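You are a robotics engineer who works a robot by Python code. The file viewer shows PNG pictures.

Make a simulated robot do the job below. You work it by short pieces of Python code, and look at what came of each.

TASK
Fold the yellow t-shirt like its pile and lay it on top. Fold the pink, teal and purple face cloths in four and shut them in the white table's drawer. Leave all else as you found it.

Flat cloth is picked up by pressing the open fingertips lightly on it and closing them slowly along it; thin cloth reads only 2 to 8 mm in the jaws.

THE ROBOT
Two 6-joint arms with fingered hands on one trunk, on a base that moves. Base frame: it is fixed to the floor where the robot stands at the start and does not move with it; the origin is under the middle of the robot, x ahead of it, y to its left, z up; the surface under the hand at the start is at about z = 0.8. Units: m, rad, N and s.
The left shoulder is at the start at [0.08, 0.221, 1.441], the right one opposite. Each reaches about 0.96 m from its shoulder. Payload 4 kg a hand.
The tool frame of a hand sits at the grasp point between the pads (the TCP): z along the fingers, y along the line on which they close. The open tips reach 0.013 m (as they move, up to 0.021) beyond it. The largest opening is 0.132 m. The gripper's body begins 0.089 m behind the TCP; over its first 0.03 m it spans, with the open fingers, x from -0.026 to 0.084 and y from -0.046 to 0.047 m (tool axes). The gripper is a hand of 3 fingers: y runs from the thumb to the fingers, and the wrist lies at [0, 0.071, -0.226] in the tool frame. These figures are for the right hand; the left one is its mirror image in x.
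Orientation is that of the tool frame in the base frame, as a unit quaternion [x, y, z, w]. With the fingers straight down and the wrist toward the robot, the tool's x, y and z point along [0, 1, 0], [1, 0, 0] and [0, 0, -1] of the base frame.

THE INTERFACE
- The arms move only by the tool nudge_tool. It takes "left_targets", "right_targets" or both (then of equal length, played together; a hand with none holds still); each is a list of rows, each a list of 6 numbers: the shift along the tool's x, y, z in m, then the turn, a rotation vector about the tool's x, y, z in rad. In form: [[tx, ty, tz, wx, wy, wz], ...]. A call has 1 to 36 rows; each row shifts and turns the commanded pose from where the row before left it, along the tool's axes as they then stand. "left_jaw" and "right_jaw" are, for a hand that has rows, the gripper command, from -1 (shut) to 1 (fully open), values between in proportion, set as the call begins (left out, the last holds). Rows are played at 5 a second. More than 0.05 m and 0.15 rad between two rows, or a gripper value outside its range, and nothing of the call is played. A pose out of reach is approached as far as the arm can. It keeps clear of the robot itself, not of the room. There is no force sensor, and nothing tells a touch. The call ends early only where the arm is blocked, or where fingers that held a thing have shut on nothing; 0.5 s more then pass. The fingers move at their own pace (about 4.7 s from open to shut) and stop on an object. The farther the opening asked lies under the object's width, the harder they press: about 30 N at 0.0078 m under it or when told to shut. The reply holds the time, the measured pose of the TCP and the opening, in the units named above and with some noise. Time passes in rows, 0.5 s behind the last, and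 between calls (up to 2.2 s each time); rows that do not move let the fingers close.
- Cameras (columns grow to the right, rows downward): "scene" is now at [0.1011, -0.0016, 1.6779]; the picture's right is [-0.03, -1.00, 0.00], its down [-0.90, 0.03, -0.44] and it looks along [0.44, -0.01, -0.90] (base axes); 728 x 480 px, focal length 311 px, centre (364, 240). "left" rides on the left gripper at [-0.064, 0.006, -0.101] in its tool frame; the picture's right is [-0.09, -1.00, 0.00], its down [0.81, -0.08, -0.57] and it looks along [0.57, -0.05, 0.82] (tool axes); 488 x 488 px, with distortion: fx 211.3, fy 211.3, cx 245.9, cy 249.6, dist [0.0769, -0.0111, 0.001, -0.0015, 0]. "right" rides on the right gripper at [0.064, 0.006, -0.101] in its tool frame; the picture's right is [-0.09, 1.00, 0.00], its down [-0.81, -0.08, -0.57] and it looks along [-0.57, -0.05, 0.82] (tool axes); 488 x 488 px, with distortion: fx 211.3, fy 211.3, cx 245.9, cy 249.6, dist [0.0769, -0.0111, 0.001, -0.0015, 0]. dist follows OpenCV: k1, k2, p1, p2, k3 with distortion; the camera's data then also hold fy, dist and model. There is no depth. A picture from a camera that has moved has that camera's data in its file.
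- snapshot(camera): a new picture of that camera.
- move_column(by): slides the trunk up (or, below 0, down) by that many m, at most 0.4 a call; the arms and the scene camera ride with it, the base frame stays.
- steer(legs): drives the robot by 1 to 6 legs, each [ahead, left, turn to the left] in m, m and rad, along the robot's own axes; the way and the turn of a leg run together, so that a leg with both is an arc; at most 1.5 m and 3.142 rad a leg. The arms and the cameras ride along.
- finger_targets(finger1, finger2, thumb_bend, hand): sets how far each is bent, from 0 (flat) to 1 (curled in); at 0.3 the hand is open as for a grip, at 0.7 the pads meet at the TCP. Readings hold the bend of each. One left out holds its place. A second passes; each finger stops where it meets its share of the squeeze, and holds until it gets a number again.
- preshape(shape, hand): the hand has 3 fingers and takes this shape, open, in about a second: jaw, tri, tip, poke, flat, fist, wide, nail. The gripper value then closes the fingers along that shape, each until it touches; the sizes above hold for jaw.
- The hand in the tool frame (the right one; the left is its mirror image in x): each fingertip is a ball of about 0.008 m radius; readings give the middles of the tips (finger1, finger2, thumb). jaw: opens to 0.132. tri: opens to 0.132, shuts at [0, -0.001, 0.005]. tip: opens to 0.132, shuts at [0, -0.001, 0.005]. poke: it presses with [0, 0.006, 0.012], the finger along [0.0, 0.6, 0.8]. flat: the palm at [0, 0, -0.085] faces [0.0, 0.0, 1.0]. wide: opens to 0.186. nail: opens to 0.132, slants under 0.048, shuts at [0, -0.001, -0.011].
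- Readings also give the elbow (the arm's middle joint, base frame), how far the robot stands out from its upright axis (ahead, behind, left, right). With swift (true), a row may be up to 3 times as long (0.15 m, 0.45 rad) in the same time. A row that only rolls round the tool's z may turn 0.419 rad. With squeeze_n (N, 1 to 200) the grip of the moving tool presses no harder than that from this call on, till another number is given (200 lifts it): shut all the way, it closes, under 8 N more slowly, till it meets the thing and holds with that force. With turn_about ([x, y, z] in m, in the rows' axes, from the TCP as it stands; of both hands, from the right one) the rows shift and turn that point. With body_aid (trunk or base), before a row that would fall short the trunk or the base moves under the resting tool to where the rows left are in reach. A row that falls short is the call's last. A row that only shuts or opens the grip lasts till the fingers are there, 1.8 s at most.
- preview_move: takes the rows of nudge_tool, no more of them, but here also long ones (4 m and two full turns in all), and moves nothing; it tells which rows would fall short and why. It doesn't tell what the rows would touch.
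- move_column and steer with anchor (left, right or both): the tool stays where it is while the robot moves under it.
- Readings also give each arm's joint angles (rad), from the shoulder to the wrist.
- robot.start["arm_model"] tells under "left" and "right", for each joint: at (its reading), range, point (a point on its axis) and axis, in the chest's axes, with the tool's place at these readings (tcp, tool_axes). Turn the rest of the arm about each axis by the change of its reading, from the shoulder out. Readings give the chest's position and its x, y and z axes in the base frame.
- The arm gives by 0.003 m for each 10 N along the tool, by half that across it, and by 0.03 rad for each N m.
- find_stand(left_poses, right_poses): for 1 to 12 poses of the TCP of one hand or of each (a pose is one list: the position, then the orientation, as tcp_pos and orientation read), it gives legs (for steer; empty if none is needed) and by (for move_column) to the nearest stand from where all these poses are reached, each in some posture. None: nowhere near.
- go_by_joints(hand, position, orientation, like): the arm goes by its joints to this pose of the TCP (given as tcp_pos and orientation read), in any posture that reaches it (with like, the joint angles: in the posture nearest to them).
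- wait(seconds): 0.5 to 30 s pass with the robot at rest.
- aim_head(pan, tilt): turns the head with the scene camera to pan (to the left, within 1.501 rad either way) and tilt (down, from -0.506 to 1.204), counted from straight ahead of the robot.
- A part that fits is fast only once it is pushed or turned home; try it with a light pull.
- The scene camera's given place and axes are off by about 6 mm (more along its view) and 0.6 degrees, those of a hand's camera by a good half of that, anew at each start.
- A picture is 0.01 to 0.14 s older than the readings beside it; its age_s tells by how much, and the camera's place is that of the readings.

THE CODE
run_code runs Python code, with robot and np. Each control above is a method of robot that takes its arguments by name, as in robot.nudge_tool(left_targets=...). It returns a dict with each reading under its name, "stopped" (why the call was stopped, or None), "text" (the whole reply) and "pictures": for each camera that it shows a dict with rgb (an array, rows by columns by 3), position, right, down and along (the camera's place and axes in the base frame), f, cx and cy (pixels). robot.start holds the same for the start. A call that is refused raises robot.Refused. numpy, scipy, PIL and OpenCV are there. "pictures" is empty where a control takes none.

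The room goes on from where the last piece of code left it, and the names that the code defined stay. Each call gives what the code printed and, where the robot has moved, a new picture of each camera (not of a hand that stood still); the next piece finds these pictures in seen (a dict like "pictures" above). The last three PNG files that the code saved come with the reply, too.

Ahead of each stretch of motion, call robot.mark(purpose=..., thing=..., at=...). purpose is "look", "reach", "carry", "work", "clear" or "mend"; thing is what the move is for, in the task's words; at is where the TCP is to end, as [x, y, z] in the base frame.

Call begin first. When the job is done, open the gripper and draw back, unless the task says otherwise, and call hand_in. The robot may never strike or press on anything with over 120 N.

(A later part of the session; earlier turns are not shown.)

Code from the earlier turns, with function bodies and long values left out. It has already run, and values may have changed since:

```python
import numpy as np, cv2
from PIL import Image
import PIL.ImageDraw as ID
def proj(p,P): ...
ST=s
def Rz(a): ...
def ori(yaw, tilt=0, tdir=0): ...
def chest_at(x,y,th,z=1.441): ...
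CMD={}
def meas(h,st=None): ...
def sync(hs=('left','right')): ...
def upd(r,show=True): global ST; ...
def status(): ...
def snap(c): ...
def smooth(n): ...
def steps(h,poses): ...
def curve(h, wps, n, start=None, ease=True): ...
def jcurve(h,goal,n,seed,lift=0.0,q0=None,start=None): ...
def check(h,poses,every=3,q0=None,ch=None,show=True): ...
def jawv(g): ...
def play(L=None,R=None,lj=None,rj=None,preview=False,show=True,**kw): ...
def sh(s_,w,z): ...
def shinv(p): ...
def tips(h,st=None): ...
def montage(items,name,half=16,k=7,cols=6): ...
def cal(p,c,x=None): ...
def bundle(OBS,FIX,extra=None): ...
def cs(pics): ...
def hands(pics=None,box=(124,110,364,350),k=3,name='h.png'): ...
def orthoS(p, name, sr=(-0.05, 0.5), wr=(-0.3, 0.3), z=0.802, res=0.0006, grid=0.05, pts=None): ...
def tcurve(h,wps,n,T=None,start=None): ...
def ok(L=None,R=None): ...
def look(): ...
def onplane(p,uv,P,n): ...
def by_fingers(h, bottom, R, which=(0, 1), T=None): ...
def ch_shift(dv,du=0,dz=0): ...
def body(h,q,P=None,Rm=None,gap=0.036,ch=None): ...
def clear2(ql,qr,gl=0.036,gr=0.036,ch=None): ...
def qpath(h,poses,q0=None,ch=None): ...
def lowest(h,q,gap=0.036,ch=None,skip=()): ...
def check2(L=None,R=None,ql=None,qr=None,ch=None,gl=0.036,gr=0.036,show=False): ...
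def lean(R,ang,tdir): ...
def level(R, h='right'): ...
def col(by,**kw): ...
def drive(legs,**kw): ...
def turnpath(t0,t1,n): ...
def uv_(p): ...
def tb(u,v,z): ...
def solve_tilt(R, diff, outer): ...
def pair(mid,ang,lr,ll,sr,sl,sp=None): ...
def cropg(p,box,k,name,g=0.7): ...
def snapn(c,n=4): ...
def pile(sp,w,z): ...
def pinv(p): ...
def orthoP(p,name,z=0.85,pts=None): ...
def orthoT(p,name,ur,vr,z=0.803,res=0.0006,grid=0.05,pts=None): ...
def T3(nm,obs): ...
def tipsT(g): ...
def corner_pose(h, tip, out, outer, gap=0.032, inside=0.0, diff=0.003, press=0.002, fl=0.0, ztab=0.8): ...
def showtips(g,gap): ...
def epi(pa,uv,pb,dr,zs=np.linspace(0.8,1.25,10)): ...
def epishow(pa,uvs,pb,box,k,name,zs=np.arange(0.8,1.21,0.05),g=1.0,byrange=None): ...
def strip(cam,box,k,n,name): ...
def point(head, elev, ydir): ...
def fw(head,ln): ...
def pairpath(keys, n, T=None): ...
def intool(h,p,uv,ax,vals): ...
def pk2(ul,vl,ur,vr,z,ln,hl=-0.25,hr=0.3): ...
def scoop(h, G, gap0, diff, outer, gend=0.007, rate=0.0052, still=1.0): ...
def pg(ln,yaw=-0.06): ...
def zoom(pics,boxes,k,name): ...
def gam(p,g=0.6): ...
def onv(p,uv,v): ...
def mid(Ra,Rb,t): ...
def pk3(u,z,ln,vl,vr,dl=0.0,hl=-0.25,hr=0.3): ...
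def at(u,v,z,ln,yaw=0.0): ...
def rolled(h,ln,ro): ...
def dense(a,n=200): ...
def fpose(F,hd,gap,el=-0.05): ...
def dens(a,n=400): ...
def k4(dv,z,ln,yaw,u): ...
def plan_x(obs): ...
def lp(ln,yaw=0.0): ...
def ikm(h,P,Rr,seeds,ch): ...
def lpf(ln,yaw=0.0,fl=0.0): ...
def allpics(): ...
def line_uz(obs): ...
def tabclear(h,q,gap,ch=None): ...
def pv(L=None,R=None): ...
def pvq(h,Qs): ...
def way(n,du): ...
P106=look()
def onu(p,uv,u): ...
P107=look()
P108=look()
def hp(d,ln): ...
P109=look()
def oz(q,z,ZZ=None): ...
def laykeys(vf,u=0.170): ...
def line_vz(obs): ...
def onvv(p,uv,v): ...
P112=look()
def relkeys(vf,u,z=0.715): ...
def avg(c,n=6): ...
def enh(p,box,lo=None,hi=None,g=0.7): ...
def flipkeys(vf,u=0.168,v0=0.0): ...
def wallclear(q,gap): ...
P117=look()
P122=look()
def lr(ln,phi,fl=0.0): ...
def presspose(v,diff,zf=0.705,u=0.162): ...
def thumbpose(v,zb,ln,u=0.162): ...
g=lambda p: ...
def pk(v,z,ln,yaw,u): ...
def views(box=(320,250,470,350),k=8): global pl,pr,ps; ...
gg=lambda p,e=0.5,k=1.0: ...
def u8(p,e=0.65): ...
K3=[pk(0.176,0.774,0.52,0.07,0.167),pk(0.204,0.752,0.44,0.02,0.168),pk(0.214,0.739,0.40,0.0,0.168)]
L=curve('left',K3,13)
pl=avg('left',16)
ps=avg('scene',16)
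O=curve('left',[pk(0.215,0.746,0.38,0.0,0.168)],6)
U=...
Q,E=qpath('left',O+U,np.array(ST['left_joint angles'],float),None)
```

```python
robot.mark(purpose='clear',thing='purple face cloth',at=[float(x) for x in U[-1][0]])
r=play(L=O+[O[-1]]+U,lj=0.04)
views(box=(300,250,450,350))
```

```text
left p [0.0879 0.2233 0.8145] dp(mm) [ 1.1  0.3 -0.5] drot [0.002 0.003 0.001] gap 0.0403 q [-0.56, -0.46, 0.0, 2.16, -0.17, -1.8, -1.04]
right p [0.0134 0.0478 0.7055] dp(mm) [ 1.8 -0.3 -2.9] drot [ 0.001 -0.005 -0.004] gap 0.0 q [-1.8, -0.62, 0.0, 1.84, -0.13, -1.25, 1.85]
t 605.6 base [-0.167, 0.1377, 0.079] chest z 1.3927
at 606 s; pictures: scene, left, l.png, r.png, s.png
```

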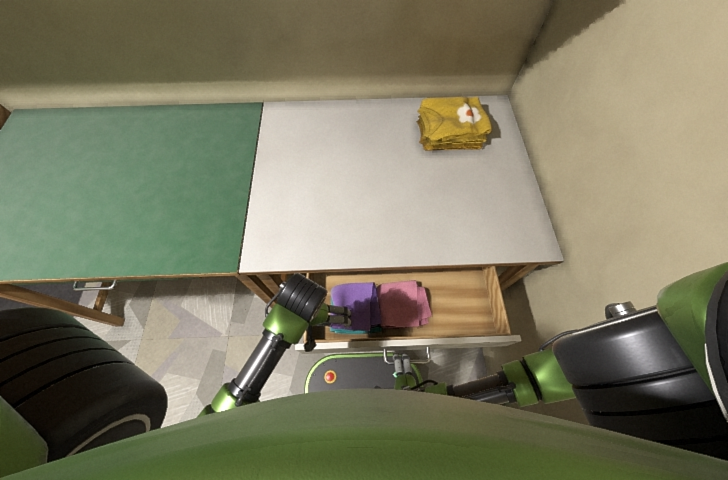

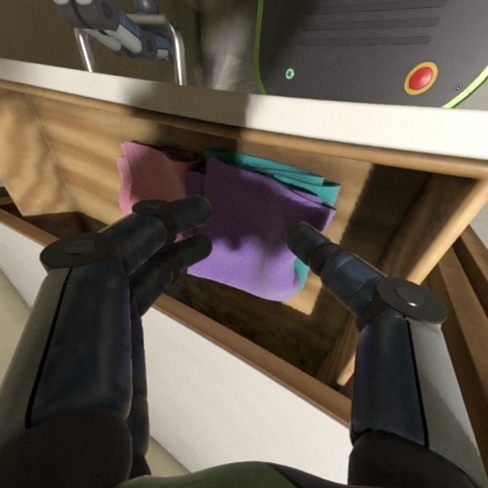

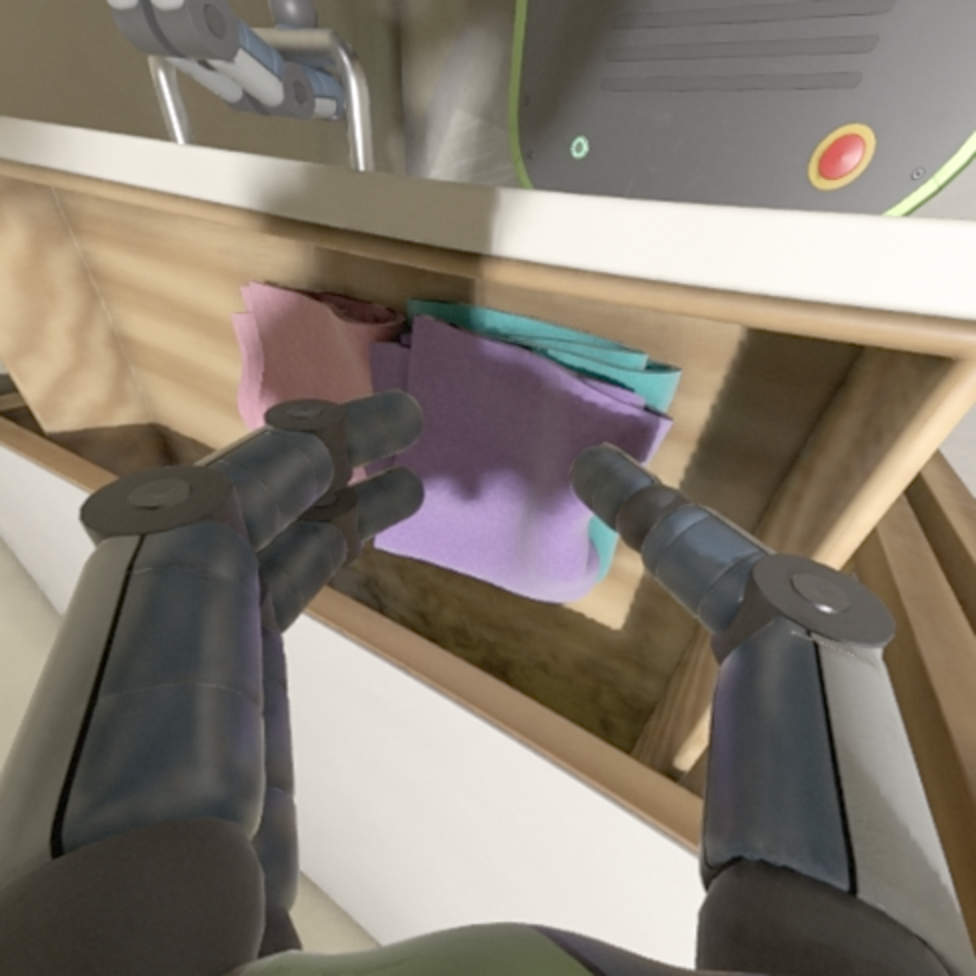

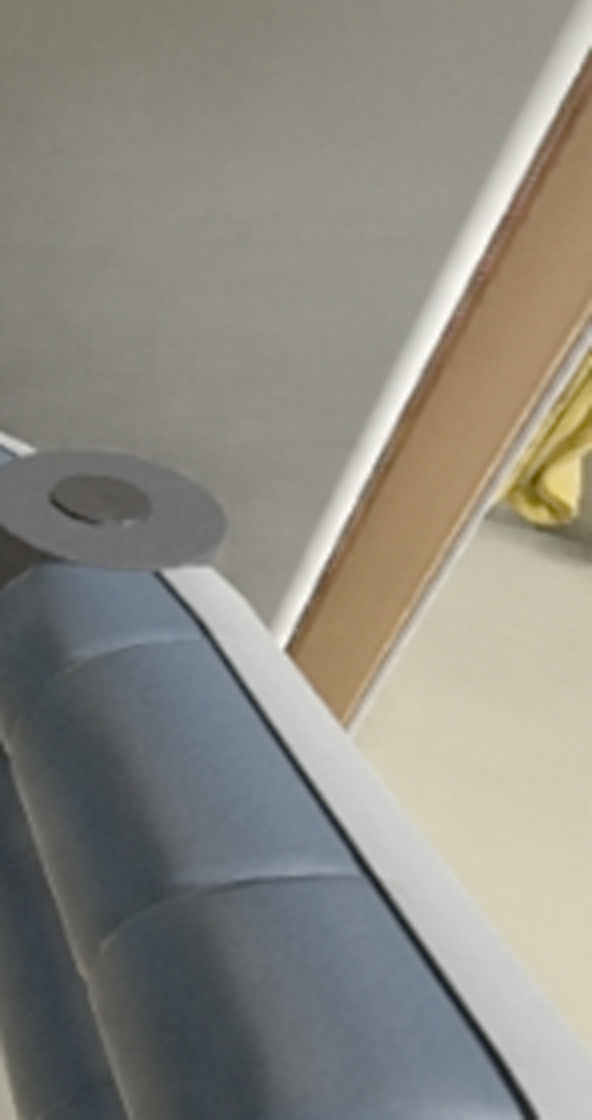

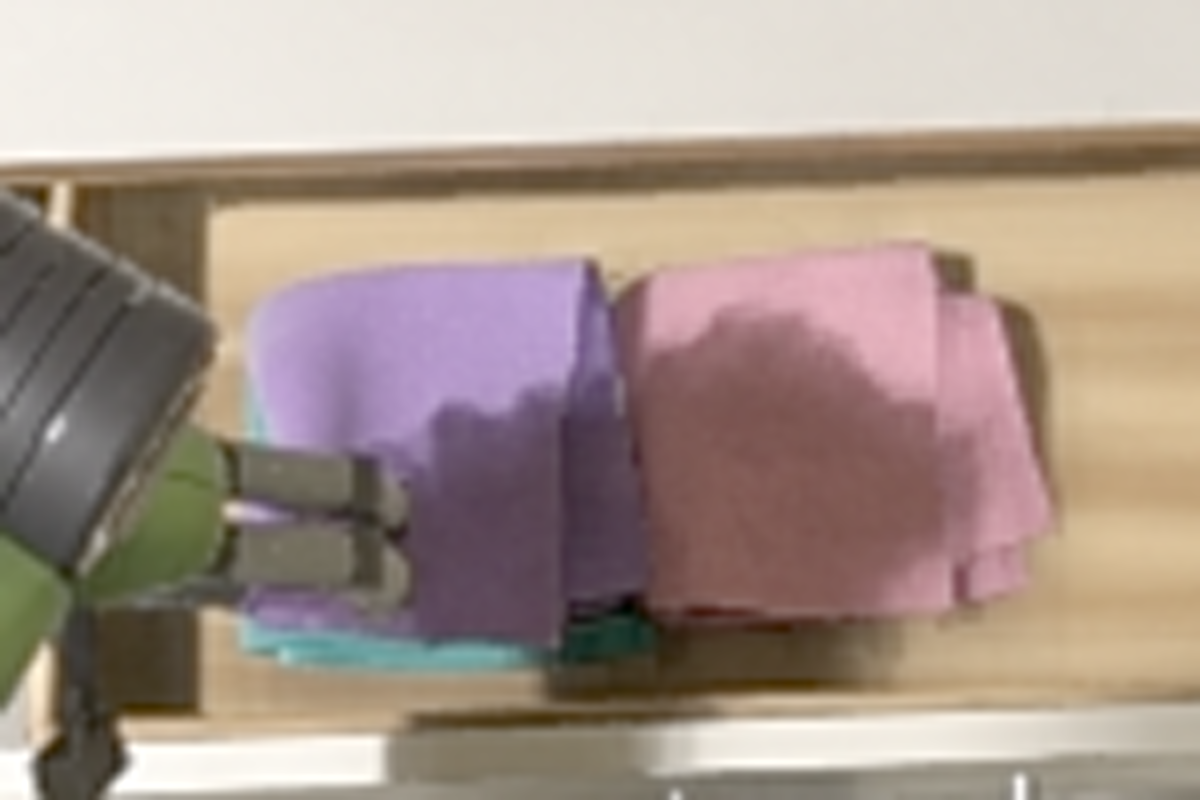

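```python
pl=avg('left',20);ps=avg('scene',16)
Image.fromarray(cv2.resize(gg(pl,0.55,1.4)[135:240,175:350],None,fx=8,fy=8,interpolation=cv2.INTER_CUBIC)).save('l.png')
q=dict(pl);q['rgb']=gg(pl,0.55,1.3)
orthoT(q,'o.png',(0.06,0.28),(0.02,0.30),z=0.725,res=0.00025,grid=0.02)
```

```text
at 606 s; pictures: l.png, o.png
```

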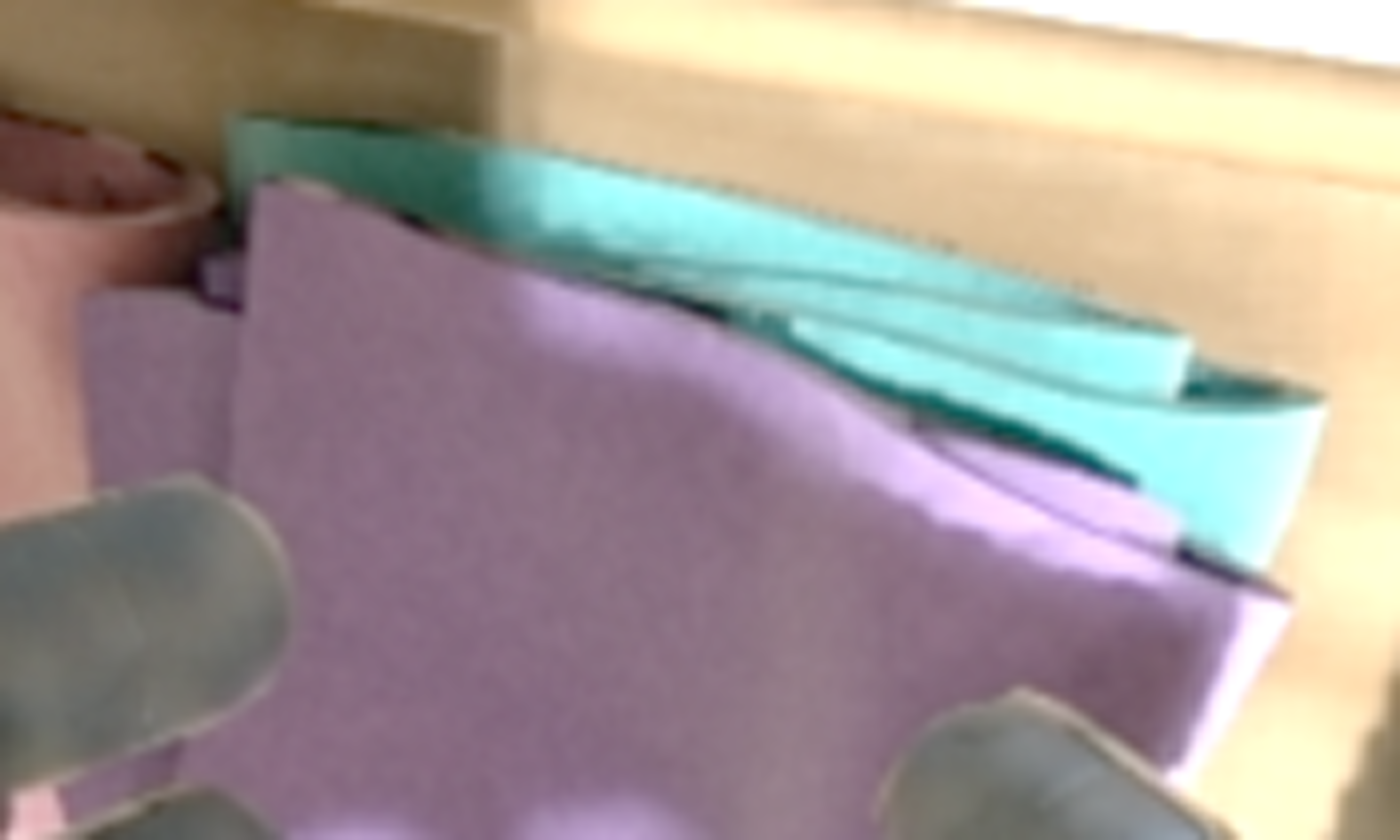

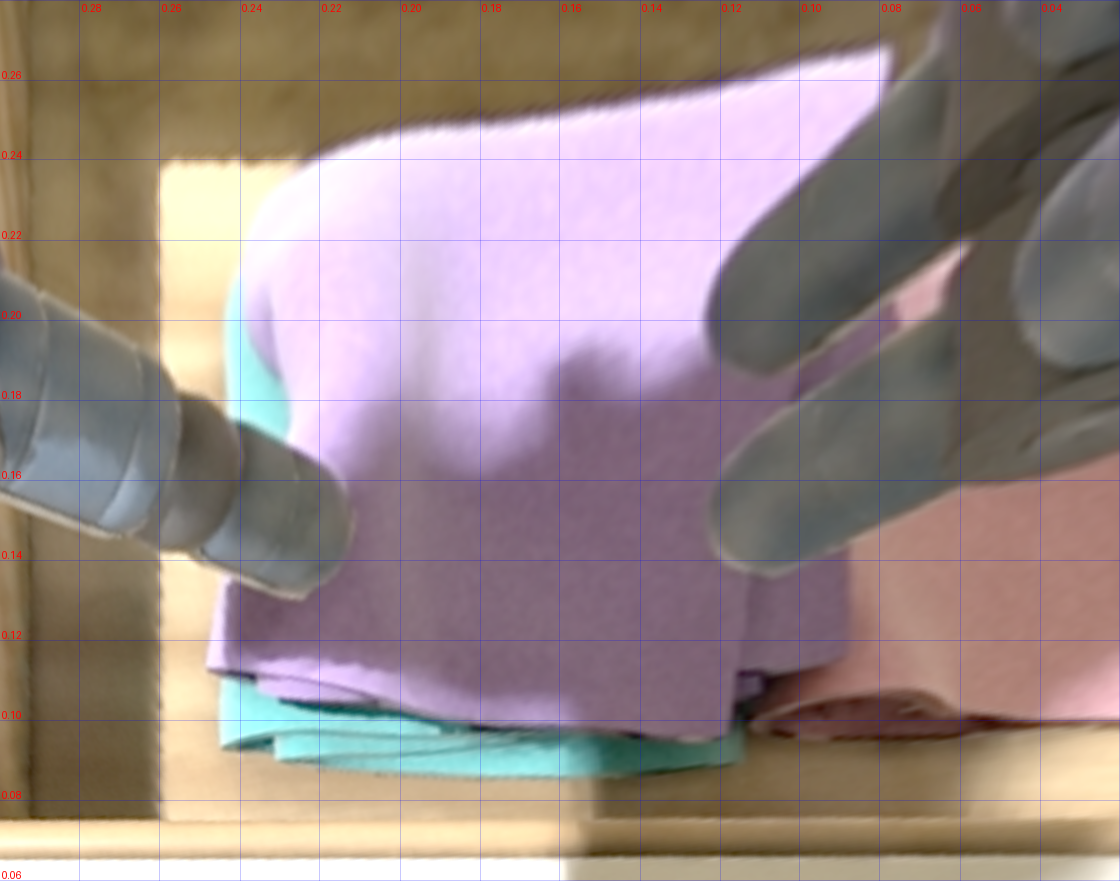

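```python
T3('near hem',[(pl,(207.25,157.25)),(ps,(369.5,330.1))])
T3('far hem',[(pl,(187.3,272.3)),(ps,(373,282))])
T3('near spine',[(pl,(336,209.5)),(ps,(330.1,326))])
# the front of the table above the drawer, from the earlier hand camera pictures
ims=[u8(P106['right']),u8(P107['right']),u8(P108['right']),u8(P109['right'])]
Image.fromarray(np.vstack([np.hstack(ims[:2]),np.hstack(ims[2:])])).save('r.png')
print(np.round(uv_(CMD['right'][0]),4),np.round(uv_(hp(0.247,0.82)[0]),4))
```

```text
near hem [0.094 0.125 0.733] [[0.0, 0.8], [0.0, 0.2]]
far hem [0.228 0.11  0.756] [[0.2, 0.4], [0.1, 0.1]]
near spine [0.119 0.244 0.698] [[-2.8, -4.1], [-1.2, -1.0]]
[0.016 0.047 0.708] [0.016 0.047 0.708]
at 606 s; pictures: r.png
```

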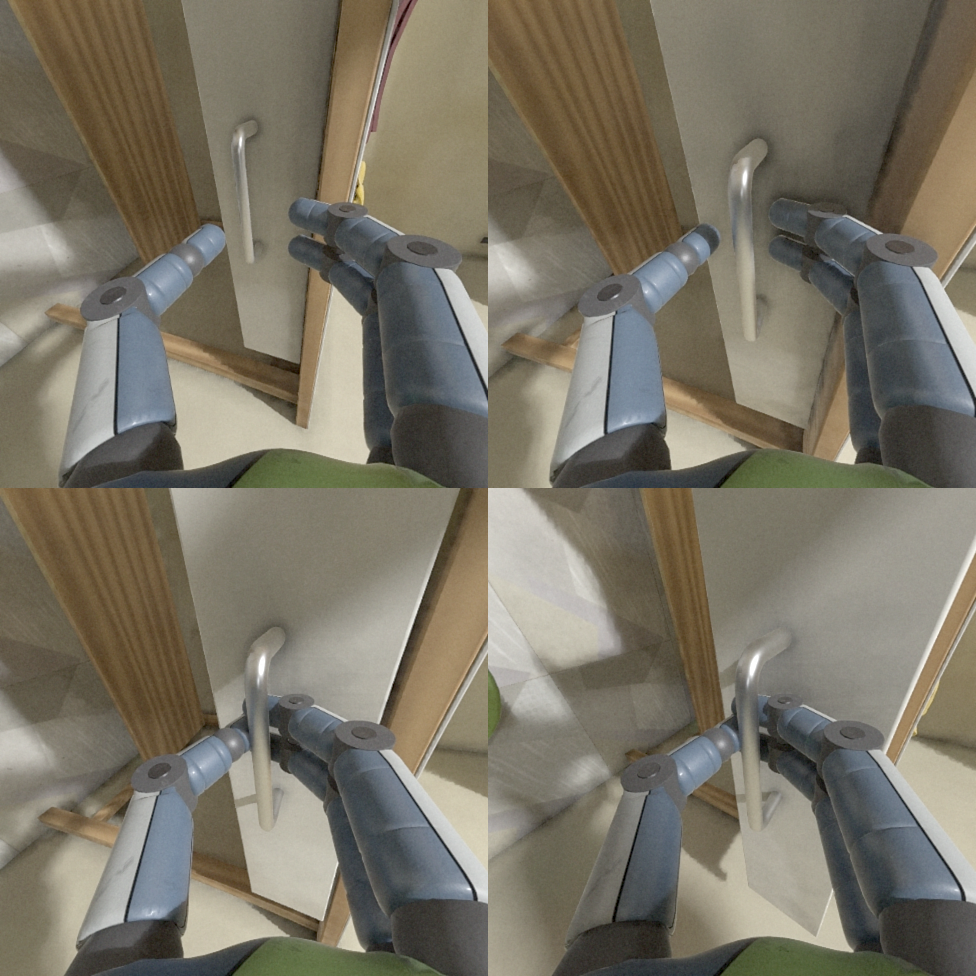

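```python
def ov(p,name):
    im=Image.fromarray(u8(p,0.45)).resize((976,976),Image.BICUBIC);dr=ID.Draw(im)
    for (u,z,c) in ((0.256,0.776,'red'),(0.305,0.755,'cyan'),(0.305,0.765,'lime'),(0.40,0.755,'yellow')):
        for v in np.arange(-0.25,0.31,0.025):
            x,y=np.ravel(proj(p,tb(u,v,z)))[:2];x=(x+.5)*2;y=(y+.5)*2
            if 0<x<976 and 0<y<976: dr.ellipse([x-2,y-2,x+2,y+2],fill=c)
    im.save(name)
ov(P122['left'],'l.png');ov(P117['left'],'r.png');ov(P112['left'],'s.png')
print([np.round(uv_(x['left']['position']),3) for x in (P122,P117,P112)])
```

```text
[array([0.107, 0.117, 0.805]), array([0.108, 0.243, 0.809]), array([ 0.108, -0.045,  0.799])]
at 606 s; pictures: l.png, r.png, s.png
```

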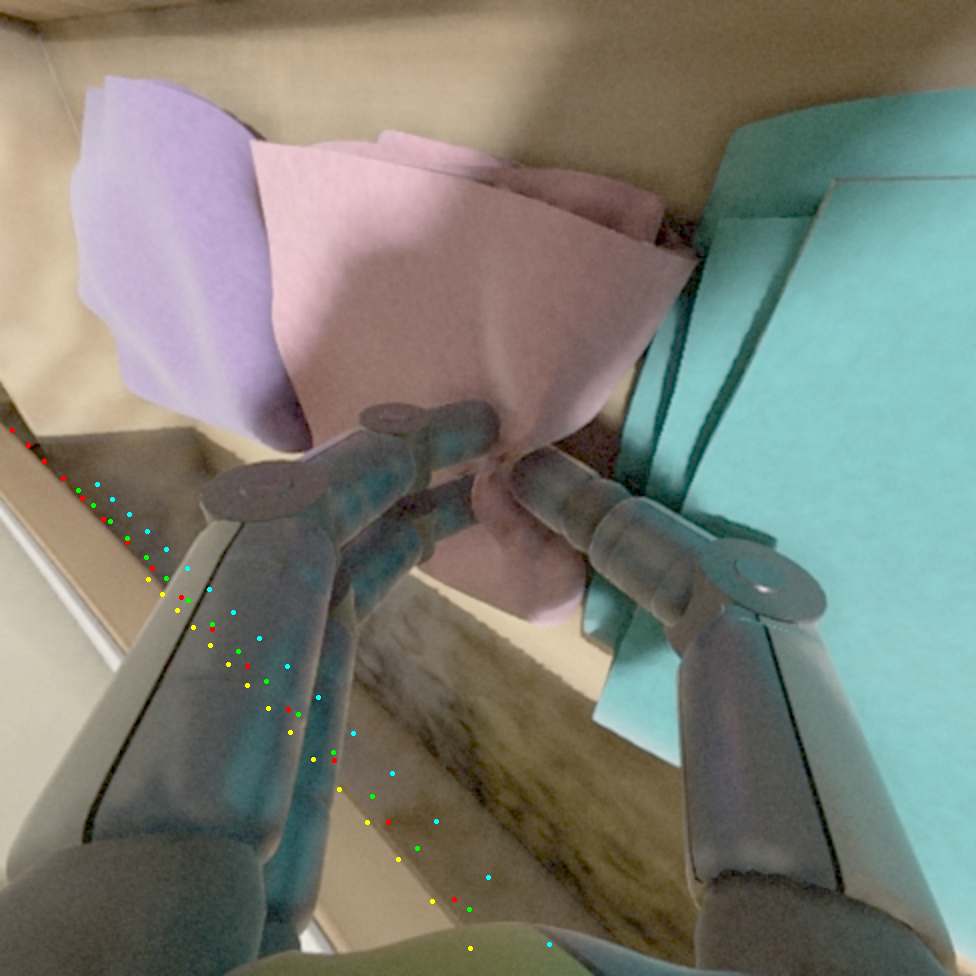

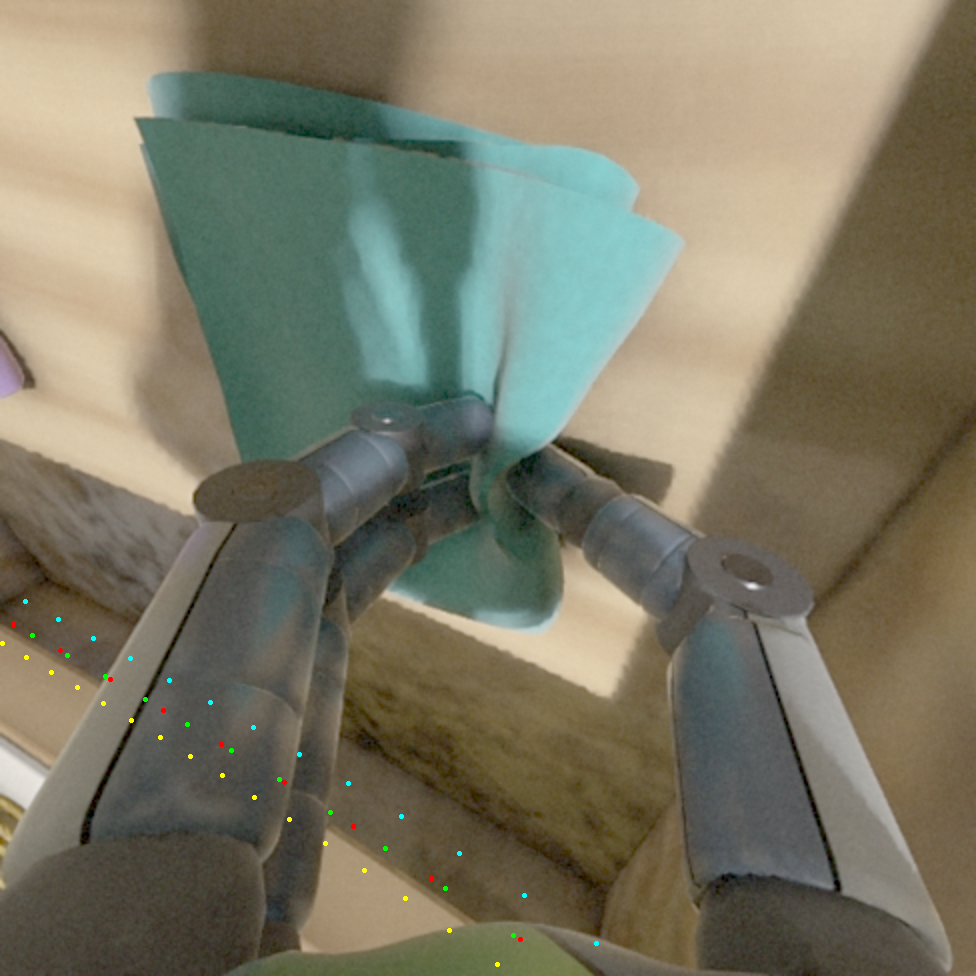

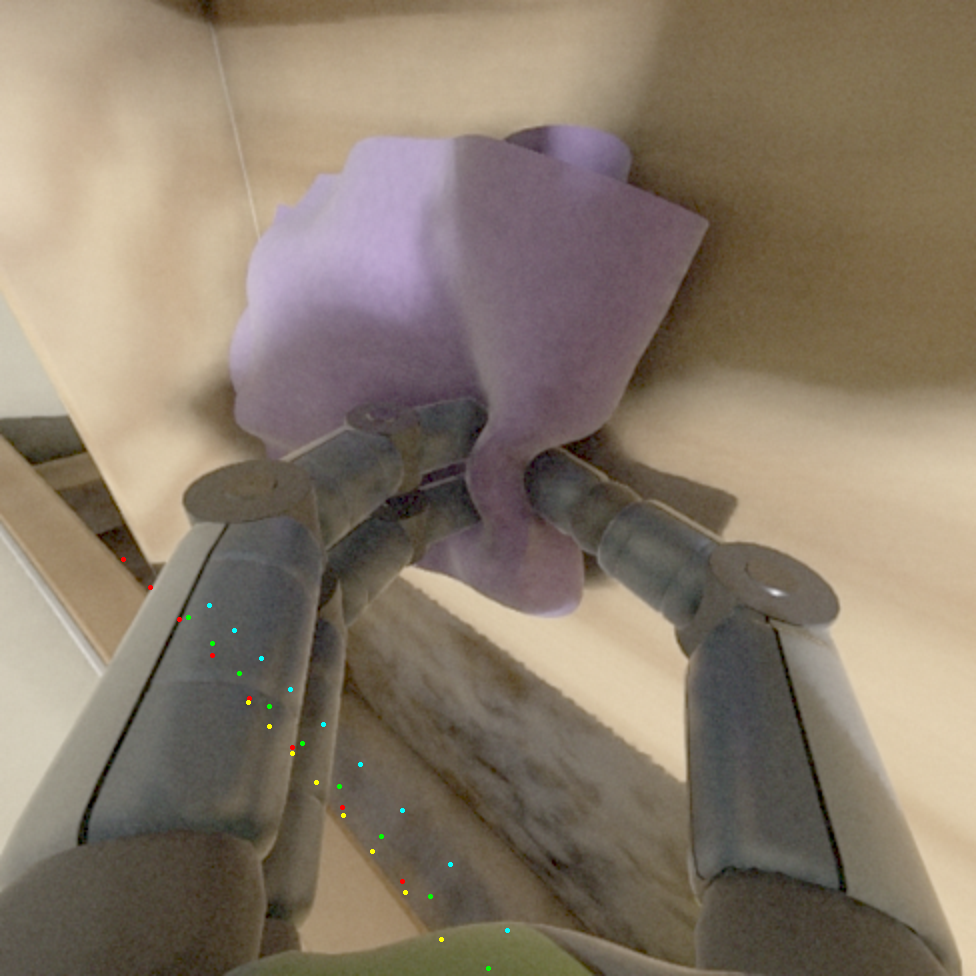

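```python
Rr=curve('right',[hp(0.175,0.98),hp(0.10,1.12),hp(0.035,1.22),hp(0.0,1.25)],24)
LH=pk(0.31,0.875,0.72,0.0,0.13)
L=curve('left',[pk(0.25,0.855,0.62,0.0,0.11),LH],12)
check2(L=L,R=Rr,gl=0.06,gr=0.0)
Q,E=qpath('right',Rr,np.array(ST['right_joint angles'],float),None)
print([tabclear('right',q,0.0) for q in Q[[12,16,18,20,22,23]]])
pv(L=L,R=Rr)
```

```text
left err 0.0mm@0 dq 0.09 margin 0.17(j5) low (0.786, 'tip') umax 0.188 vmin 0.173 top 0.00 end [0.16, -0.46, 0.0, 2.29, 0.02, -1.84, -1.73]
right err 0.0mm@0 dq 0.06 margin 0.10(j0) low (0.676, 'finger') umax 0.280 vmin -0.317 top 0.00 end [-0.67, -0.38, 0.0, 1.51, -0.5, -0.74, 0.97]
clearance (0.14, 'tip', 'finger') @ 0
[(0.104, 'tip'), (0.063, 'tip'), (0.044, 'tip'), (0.024, 'finger'), (0.01, 'finger'), (0.009, 'finger')]
['every row is in reach']
at 606 s; pictures: scene
```

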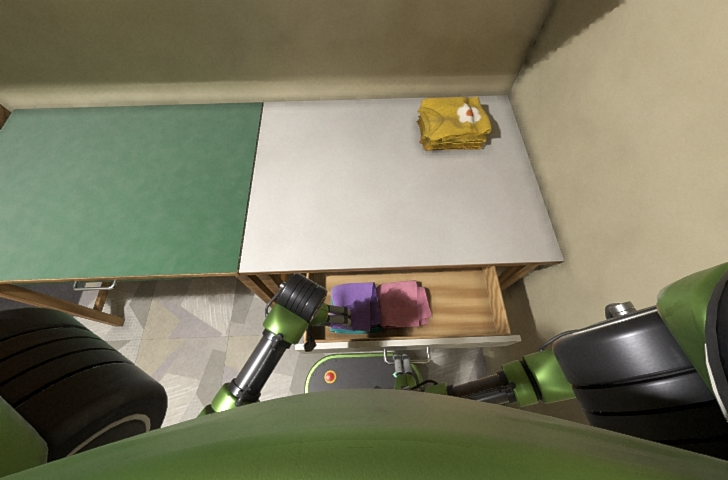

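```python
LH=pk(0.225,0.865,0.70,0.0,0.125)
L=curve('left',[LH],9)
check2(L=L,R=Rr,gl=0.08,gr=0.0)
robot.mark(purpose='work',thing="white table's drawer",at=[float(x) for x in Rr[-1][0]])
r=play(L=L,R=Rr,lj=0.08)
pl=avg('left',6);pr=avg('right',6);ps=avg('scene',6)
Image.fromarray(g(pl)).resize((976,976),Image.BICUBIC).save('l.png')
Image.fromarray(g(pr)).resize((976,976),Image.BICUBIC).save('r.png')
print(ST['right_fingertips'],uv_(meas('right')[0]))
```

```text
left err 0.0mm@8 dq 0.04 margin 0.20(j5) low (0.781, 'tip') umax 0.183 vmin 0.163 top 0.00 end [-0.27, -0.46, 0.0, 2.27, 0.0, -1.81, -1.3]
right err 0.0mm@0 dq 0.06 margin 0.10(j0) low (0.676, 'finger') umax 0.280 vmin -0.317 top 0.00 end [-0.67, -0.38, 0.0, 1.51, -0.5, -0.74, 0.97]
clearance (0.084, 'tip', 'wrist') @ 22
left p [0.1071 0.2348 0.8645] dp(mm) [ 1.2  0.2 -0.5] drot [-0.003 -0.002  0.001] gap 0.0799 q [-0.27, -0.47, 0.0, 2.27, 0.0, -1.8, -1.3]
right p [0.2555 0.0671 0.7103] dp(mm) [-4.2 -1.7 -1.4] drot [-0.008  0.001  0.   ] gap 0.0 q [-0.68, -0.39, 0.0, 1.51, -0.51, -0.75, 0.99]
t 611.8 base [-0.167, 0.1378, 0.079] chest z 1.3927
[[0.0118, -0.0004, 0.0024], [-0.0118, -0.0014, 0.0028], [-0.0001, 0.0, -0.0008]] [0.26  0.046 0.71 ]
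at 612 s; pictures: scene, right, left, l.png, r.png
```

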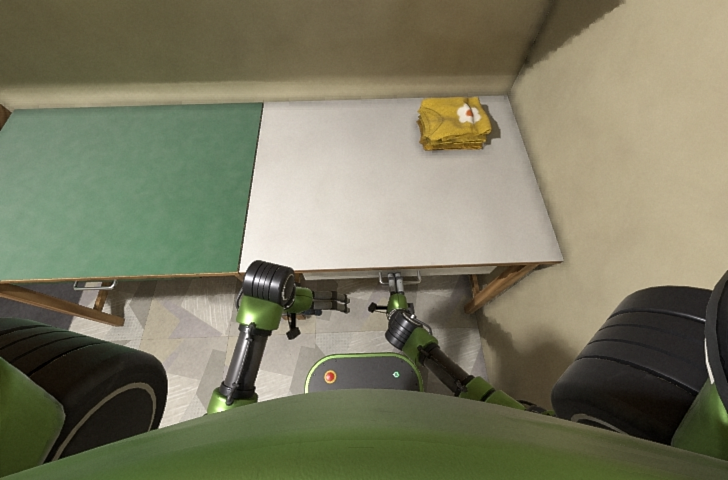

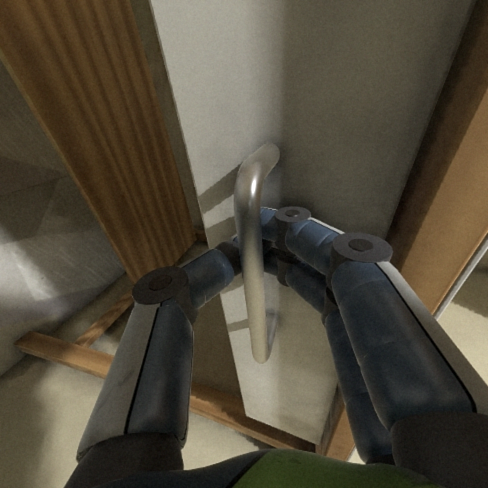

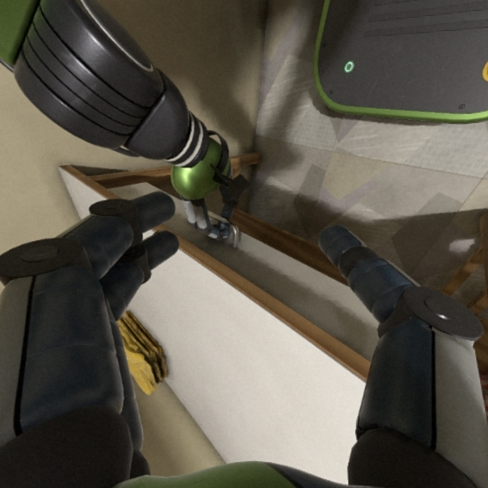

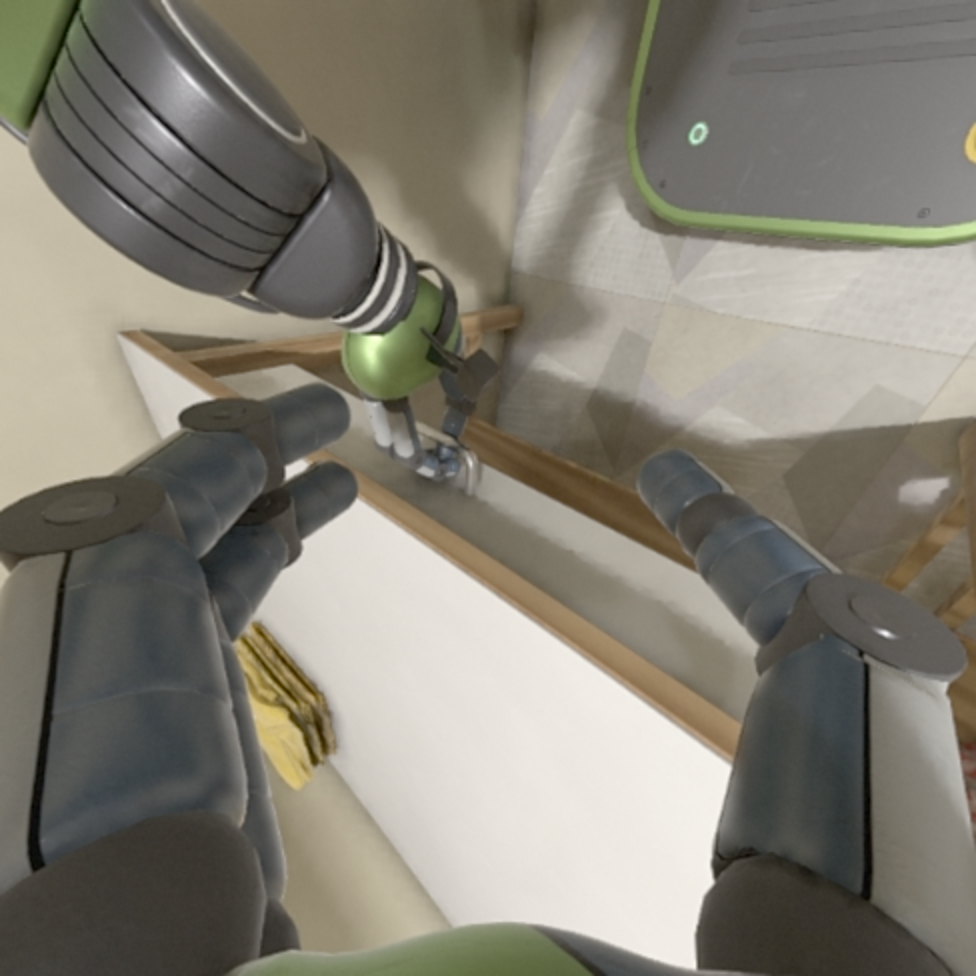

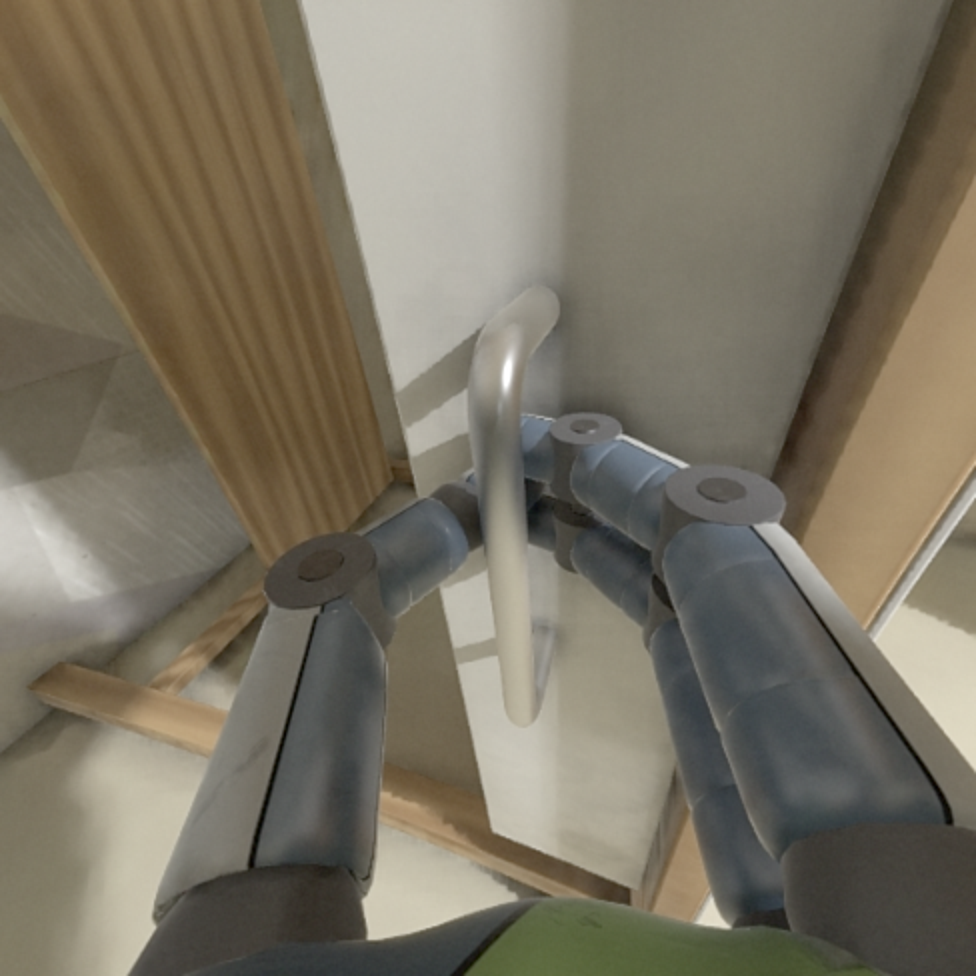

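```python
pr=avg('right',10);p0=P107['right']
Z=zoom([{**p0,'rgb':u8(p0,0.6)},{**pr,'rgb':g(pr)}],[(200,120,330,440),(200,120,330,440)],[4,4],'z.png')
for d,ln in ((0,1.25),(-0.010,1.30),(-0.02,1.30),(-0.02,1.35),(-0.02,1.40),(-0.024,1.40)):
    Q,E=qpath('right',curve('right',[hp(d,ln)],3),np.array(ST['right_joint angles'],float),None);print(d,ln,tabclear('right',Q[-1],0.0),np.round(Q[-1],2))
```

```text
0 1.25 (0.009, 'finger') [-0.66 -0.38  0.    1.5  -0.49 -0.74  0.96]
-0.01 1.3 (0.004, 'finger') [-0.65 -0.36  0.    1.46 -0.57 -0.68  1.01]
-0.02 1.3 (0.001, 'finger') [-0.62 -0.34  0.    1.44 -0.55 -0.68  0.97]
-0.02 1.35 (0.002, 'finger') [-0.64 -0.33  0.    1.41 -0.65 -0.63  1.08]
-0.02 1.4 (0.004, 'finger') [-0.65 -0.33  0.    1.37 -0.77 -0.6   1.2 ]
-0.024 1.4 (0.003, 'finger') [-0.64 -0.32  0.    1.36 -0.76 -0.59  1.19]
at 612 s; pictures: z.png
```

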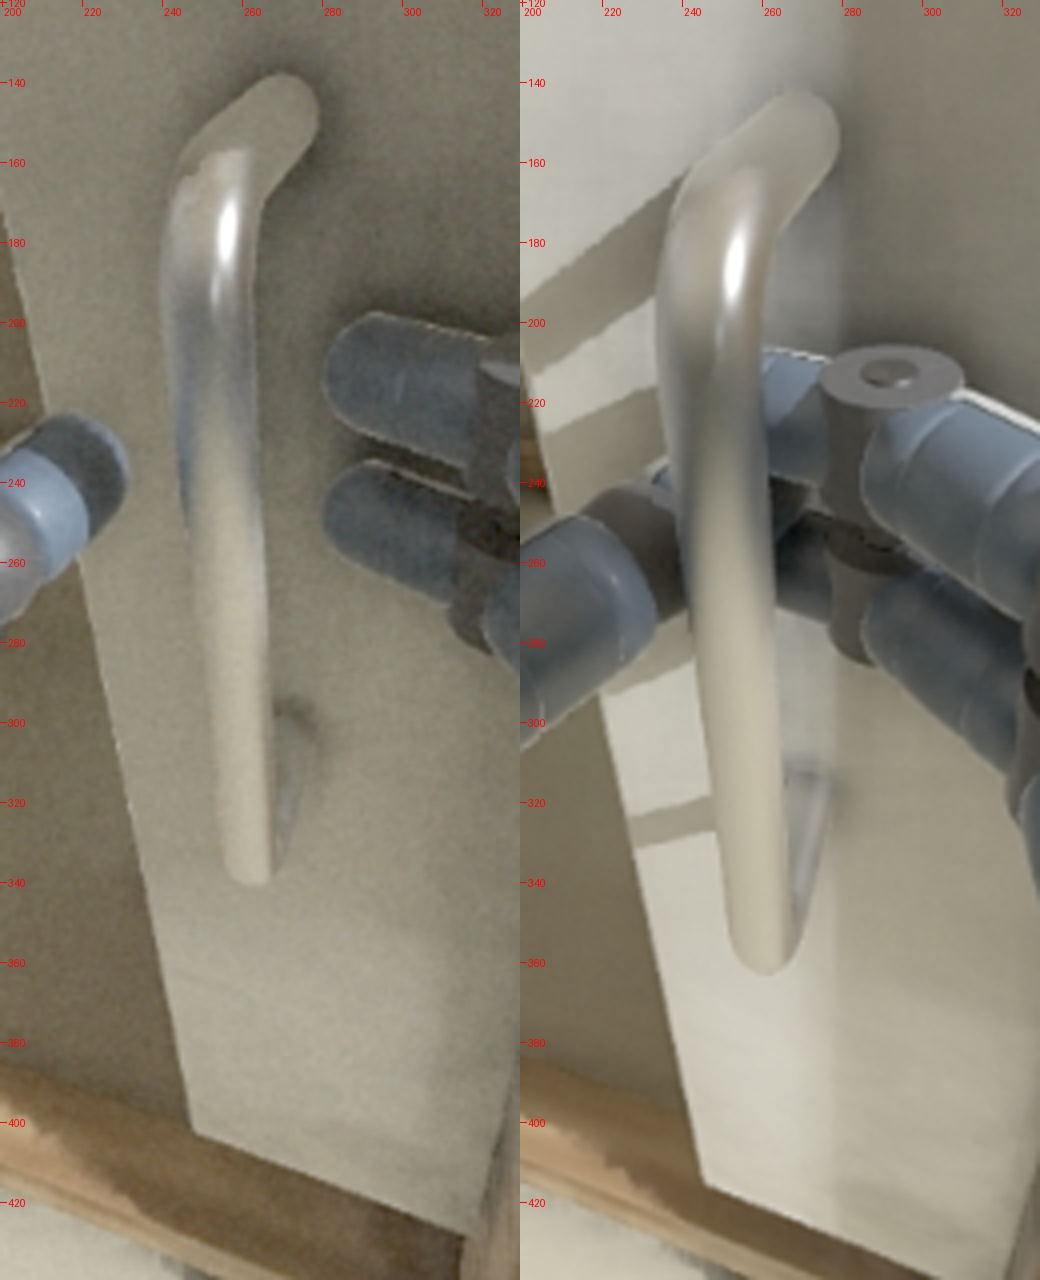

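```python
from scipy.optimize import least_squares
def gap_(a,b,X0):
    # the same point in the shut picture (a) and now (b); its z or v is held by a prior
    def f(x):
        X=tb(x[0],x[1],x[2]);Y=tb(x[0]-x[3],x[1],x[2])
        return np.r_[np.ravel(proj(a[0],X))-a[1],np.ravel(proj(b[0],Y))-b[1],(x[0]-X0[0])*2000]
    s=least_squares(f,np.r_[X0,0.0]);print(np.round(s.x,4),np.round(s.fun,1))
gap_(Z(193,1132),Z(706,1183),(0.287,-0.27,0.66))
gap_(Z(285,108),Z(803,128),(0.287,0.10,0.715))
gap_(Z(248,885),Z(768,975),(0.256,-0.02,0.715))
```

```text
[ 0.287  -0.2628  0.6725  0.0172] [ 0.4  0.1 -0.4 -0.1 -0. ]
[0.287  0.0889 0.7173 0.017 ] [ 0.1  0.1 -0.1 -0.1 -0. ]
[ 0.256  -0.039   0.7151  0.0188] [ 1.4  0.3 -1.3 -0.3 -0. ]
at 612 s; pictures: none, as the robot has not moved
```

```python
E1=hp(-0.020,1.38);E1=(E1[0]-np.array([0,0,0.003]),E1[1])
E0=hp(-0.008,1.33);E0=(E0[0]-np.array([0,0,0.002]),E0[1])
Rr=curve('right',[E0,E1],7)
Q,E=qpath('right',Rr,np.array(ST['right_joint angles'],float),None);print([tabclear('right',q,0.0) for q in Q],np.round(Q[-1],2))
robot.mark(purpose='work',thing="white table's drawer",at=[float(x) for x in Rr[-1][0]])
r=play(R=Rr)
pr=avg('right',10)
Z=zoom([{**p0,'rgb':u8(p0,0.6)},{**pr,'rgb':g(pr)}],[(200,120,330,440),(190,120,330,440)],[4,4],'z.png')
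print(ST['right_fingertips'],uv_(meas('right')[0]))
for nm,X in (('corner',(0.287,-0.2628,0.6725)),('foot',(0.287,0.0889,0.7173))):
    for d in (0,0.003,0.006): x,y=np.ravel(proj(pr,tb(X[0]-d,X[1],X[2])));print(nm,d,round(520+(x-190+.5)*4),round((y-120+.5)*4))
```

```text
[(0.009, 'finger'), (0.01, 'finger'), (0.01, 'finger'), (0.009, 'finger'), (0.008, 'finger'), (0.007, 'finger'), (0.006, 'finger')] [-0.65 -0.32  0.    1.37 -0.73 -0.6   1.16]
left p [0.1064 0.2347 0.8645] dp(mm) [ 0.5  0.1 -0.5] drot [-0.003 -0.003  0.001] gap 0.0799 q [-0.27, -0.47, 0.0, 2.27, 0.0, -1.8, -1.3]
right p [0.2734 0.0683 0.7078] dp(mm) [-6.6 -2.2 -2. ] drot [-0.003  0.001 -0.001] gap 0.0 q [-0.67, -0.34, 0.0, 1.38, -0.75, -0.61, 1.21]
t 613.8 base [-0.1671, 0.1377, 0.079] chest z 1.3926
[[0.0118, -0.0004, 0.0024], [-0.012, 0.0003, 0.0025], [0.0005, 0.0013, 0.0001]] [0.278 0.045 0.708]
corner 0 747 1204
corner 0.003 746 1215
corner 0.006 744 1226
foot 0 852 124
foot 0.003 850 130
foot 0.006 847 136
at 614 s; pictures: scene, right, z.png
```

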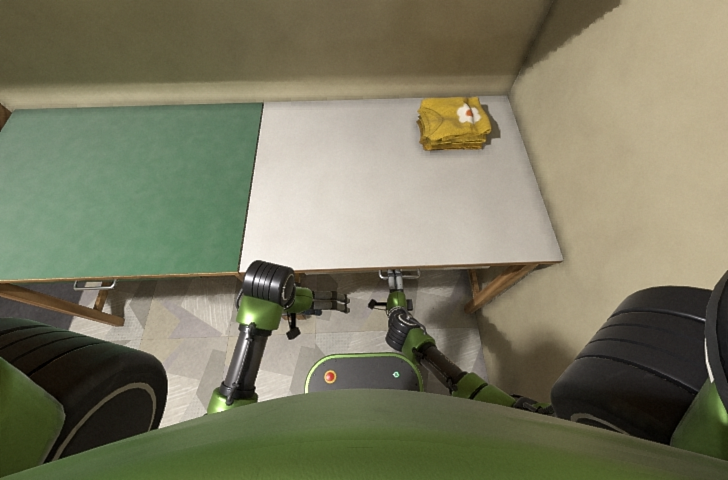

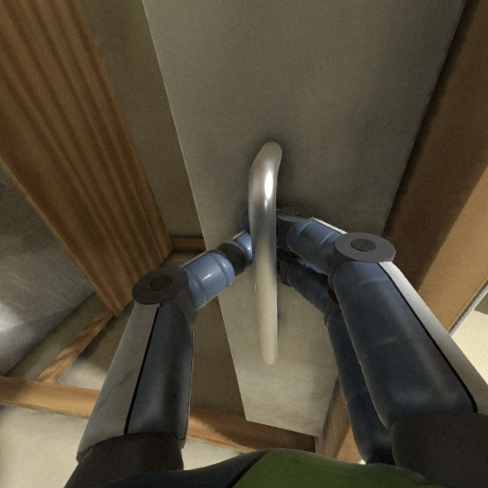

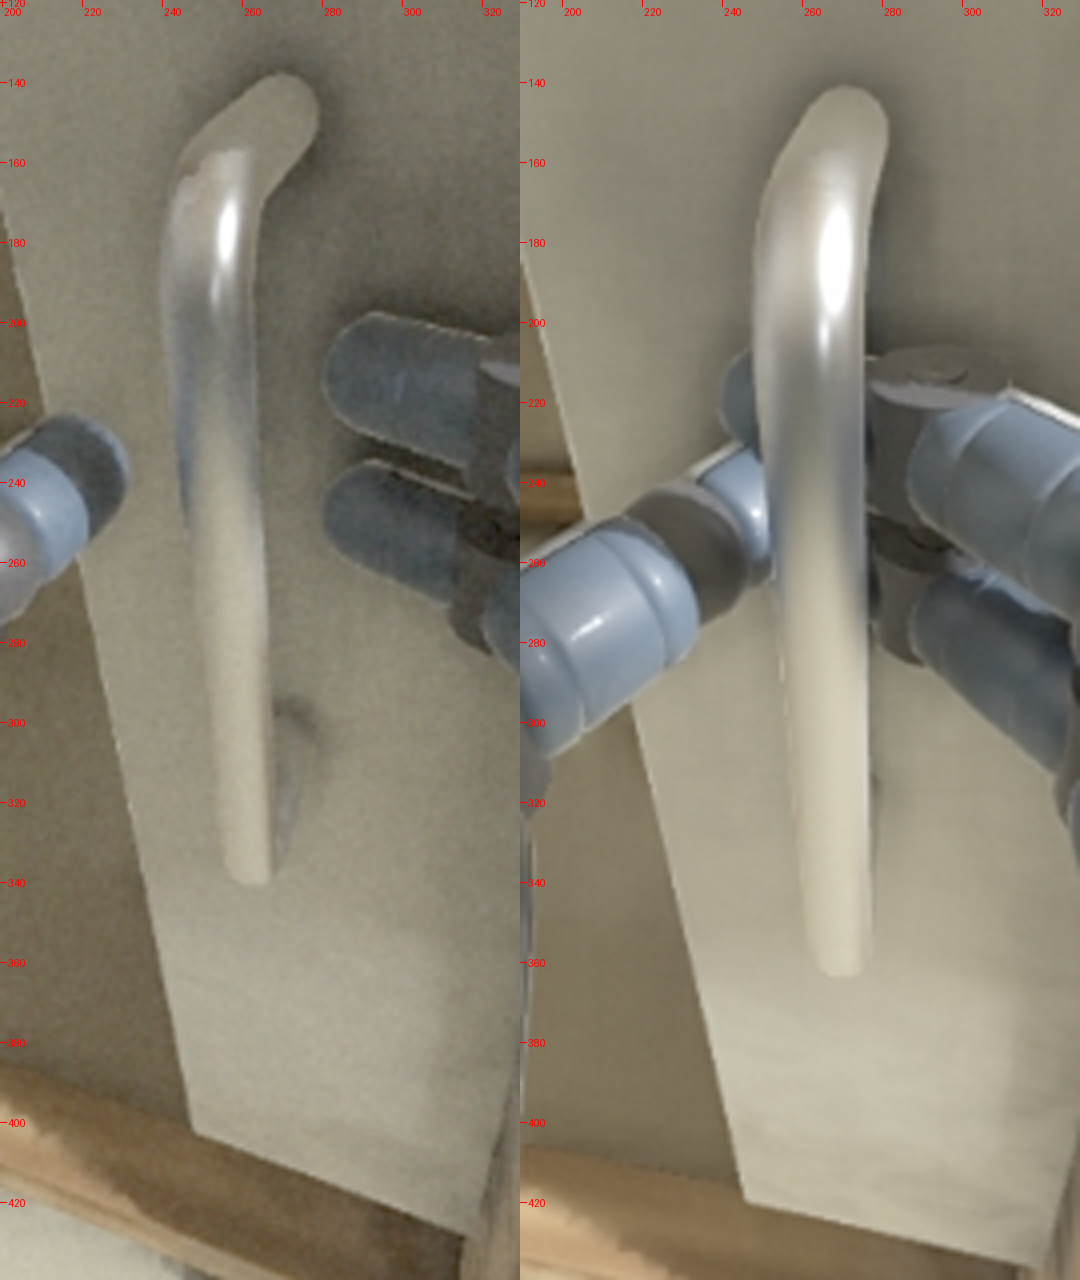

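```python
A=curve('right',[hp(-0.006,1.30)],6)
B=curve('right',[(tb(0.235,0.047,0.7205),fw(0,1.27))],4,start=A[-1],ease=False)
Q,E=qpath('right',A+B,np.array(ST['right_joint angles'],float),None)
gs=np.minimum(np.arange(1,11)*0.0056,0.028)
print([tabclear('right',q,gp) for q,gp in zip(Q,gs)])
bar=tb(0.256,0.047,0.715)
print([np.round(R.T@(bar-p),3)[1:].tolist() for p,R in A+B])
C=curve('right',[(tb(0.185,0.035,0.738),fw(0,1.22)),(tb(0.13,0.0,0.765),fw(0,1.10))],14,start=B[-1])
check2(R=A+B+C,gl=0.132,gr=0.132)
pv(R=A+B+C)
```

```text
[(0.004, 'finger'), (0.003, 'finger'), (0.001, 'finger'), (0.001, 'finger'), (0.001, 'finger'), (0.001, 'finger'), (0.008, 'finger'), (0.012, 'tip'), (0.016, 'tip'), (0.022, 'tip')]
[[-0.0, -0.028], [-0.001, -0.025], [-0.001, -0.022], [-0.001, -0.019], [-0.001, -0.016], [-0.001, -0.015], [-0.001, -0.006], [-0.0, 0.003], [0.0, 0.013], [0.001, 0.022]]
right err 0.0mm@23 dq 0.06 margin 0.41(j1) low (0.628, 'tip') umax 0.311 vmin -0.324 top 0.00 end [-1.05, -0.74, 0.0, 1.94, -0.4, -1.03, 1.23]
clearance (0.076, 'tip', 'wrist') @ 5
['every row is in reach']
at 614 s; pictures: scene
```

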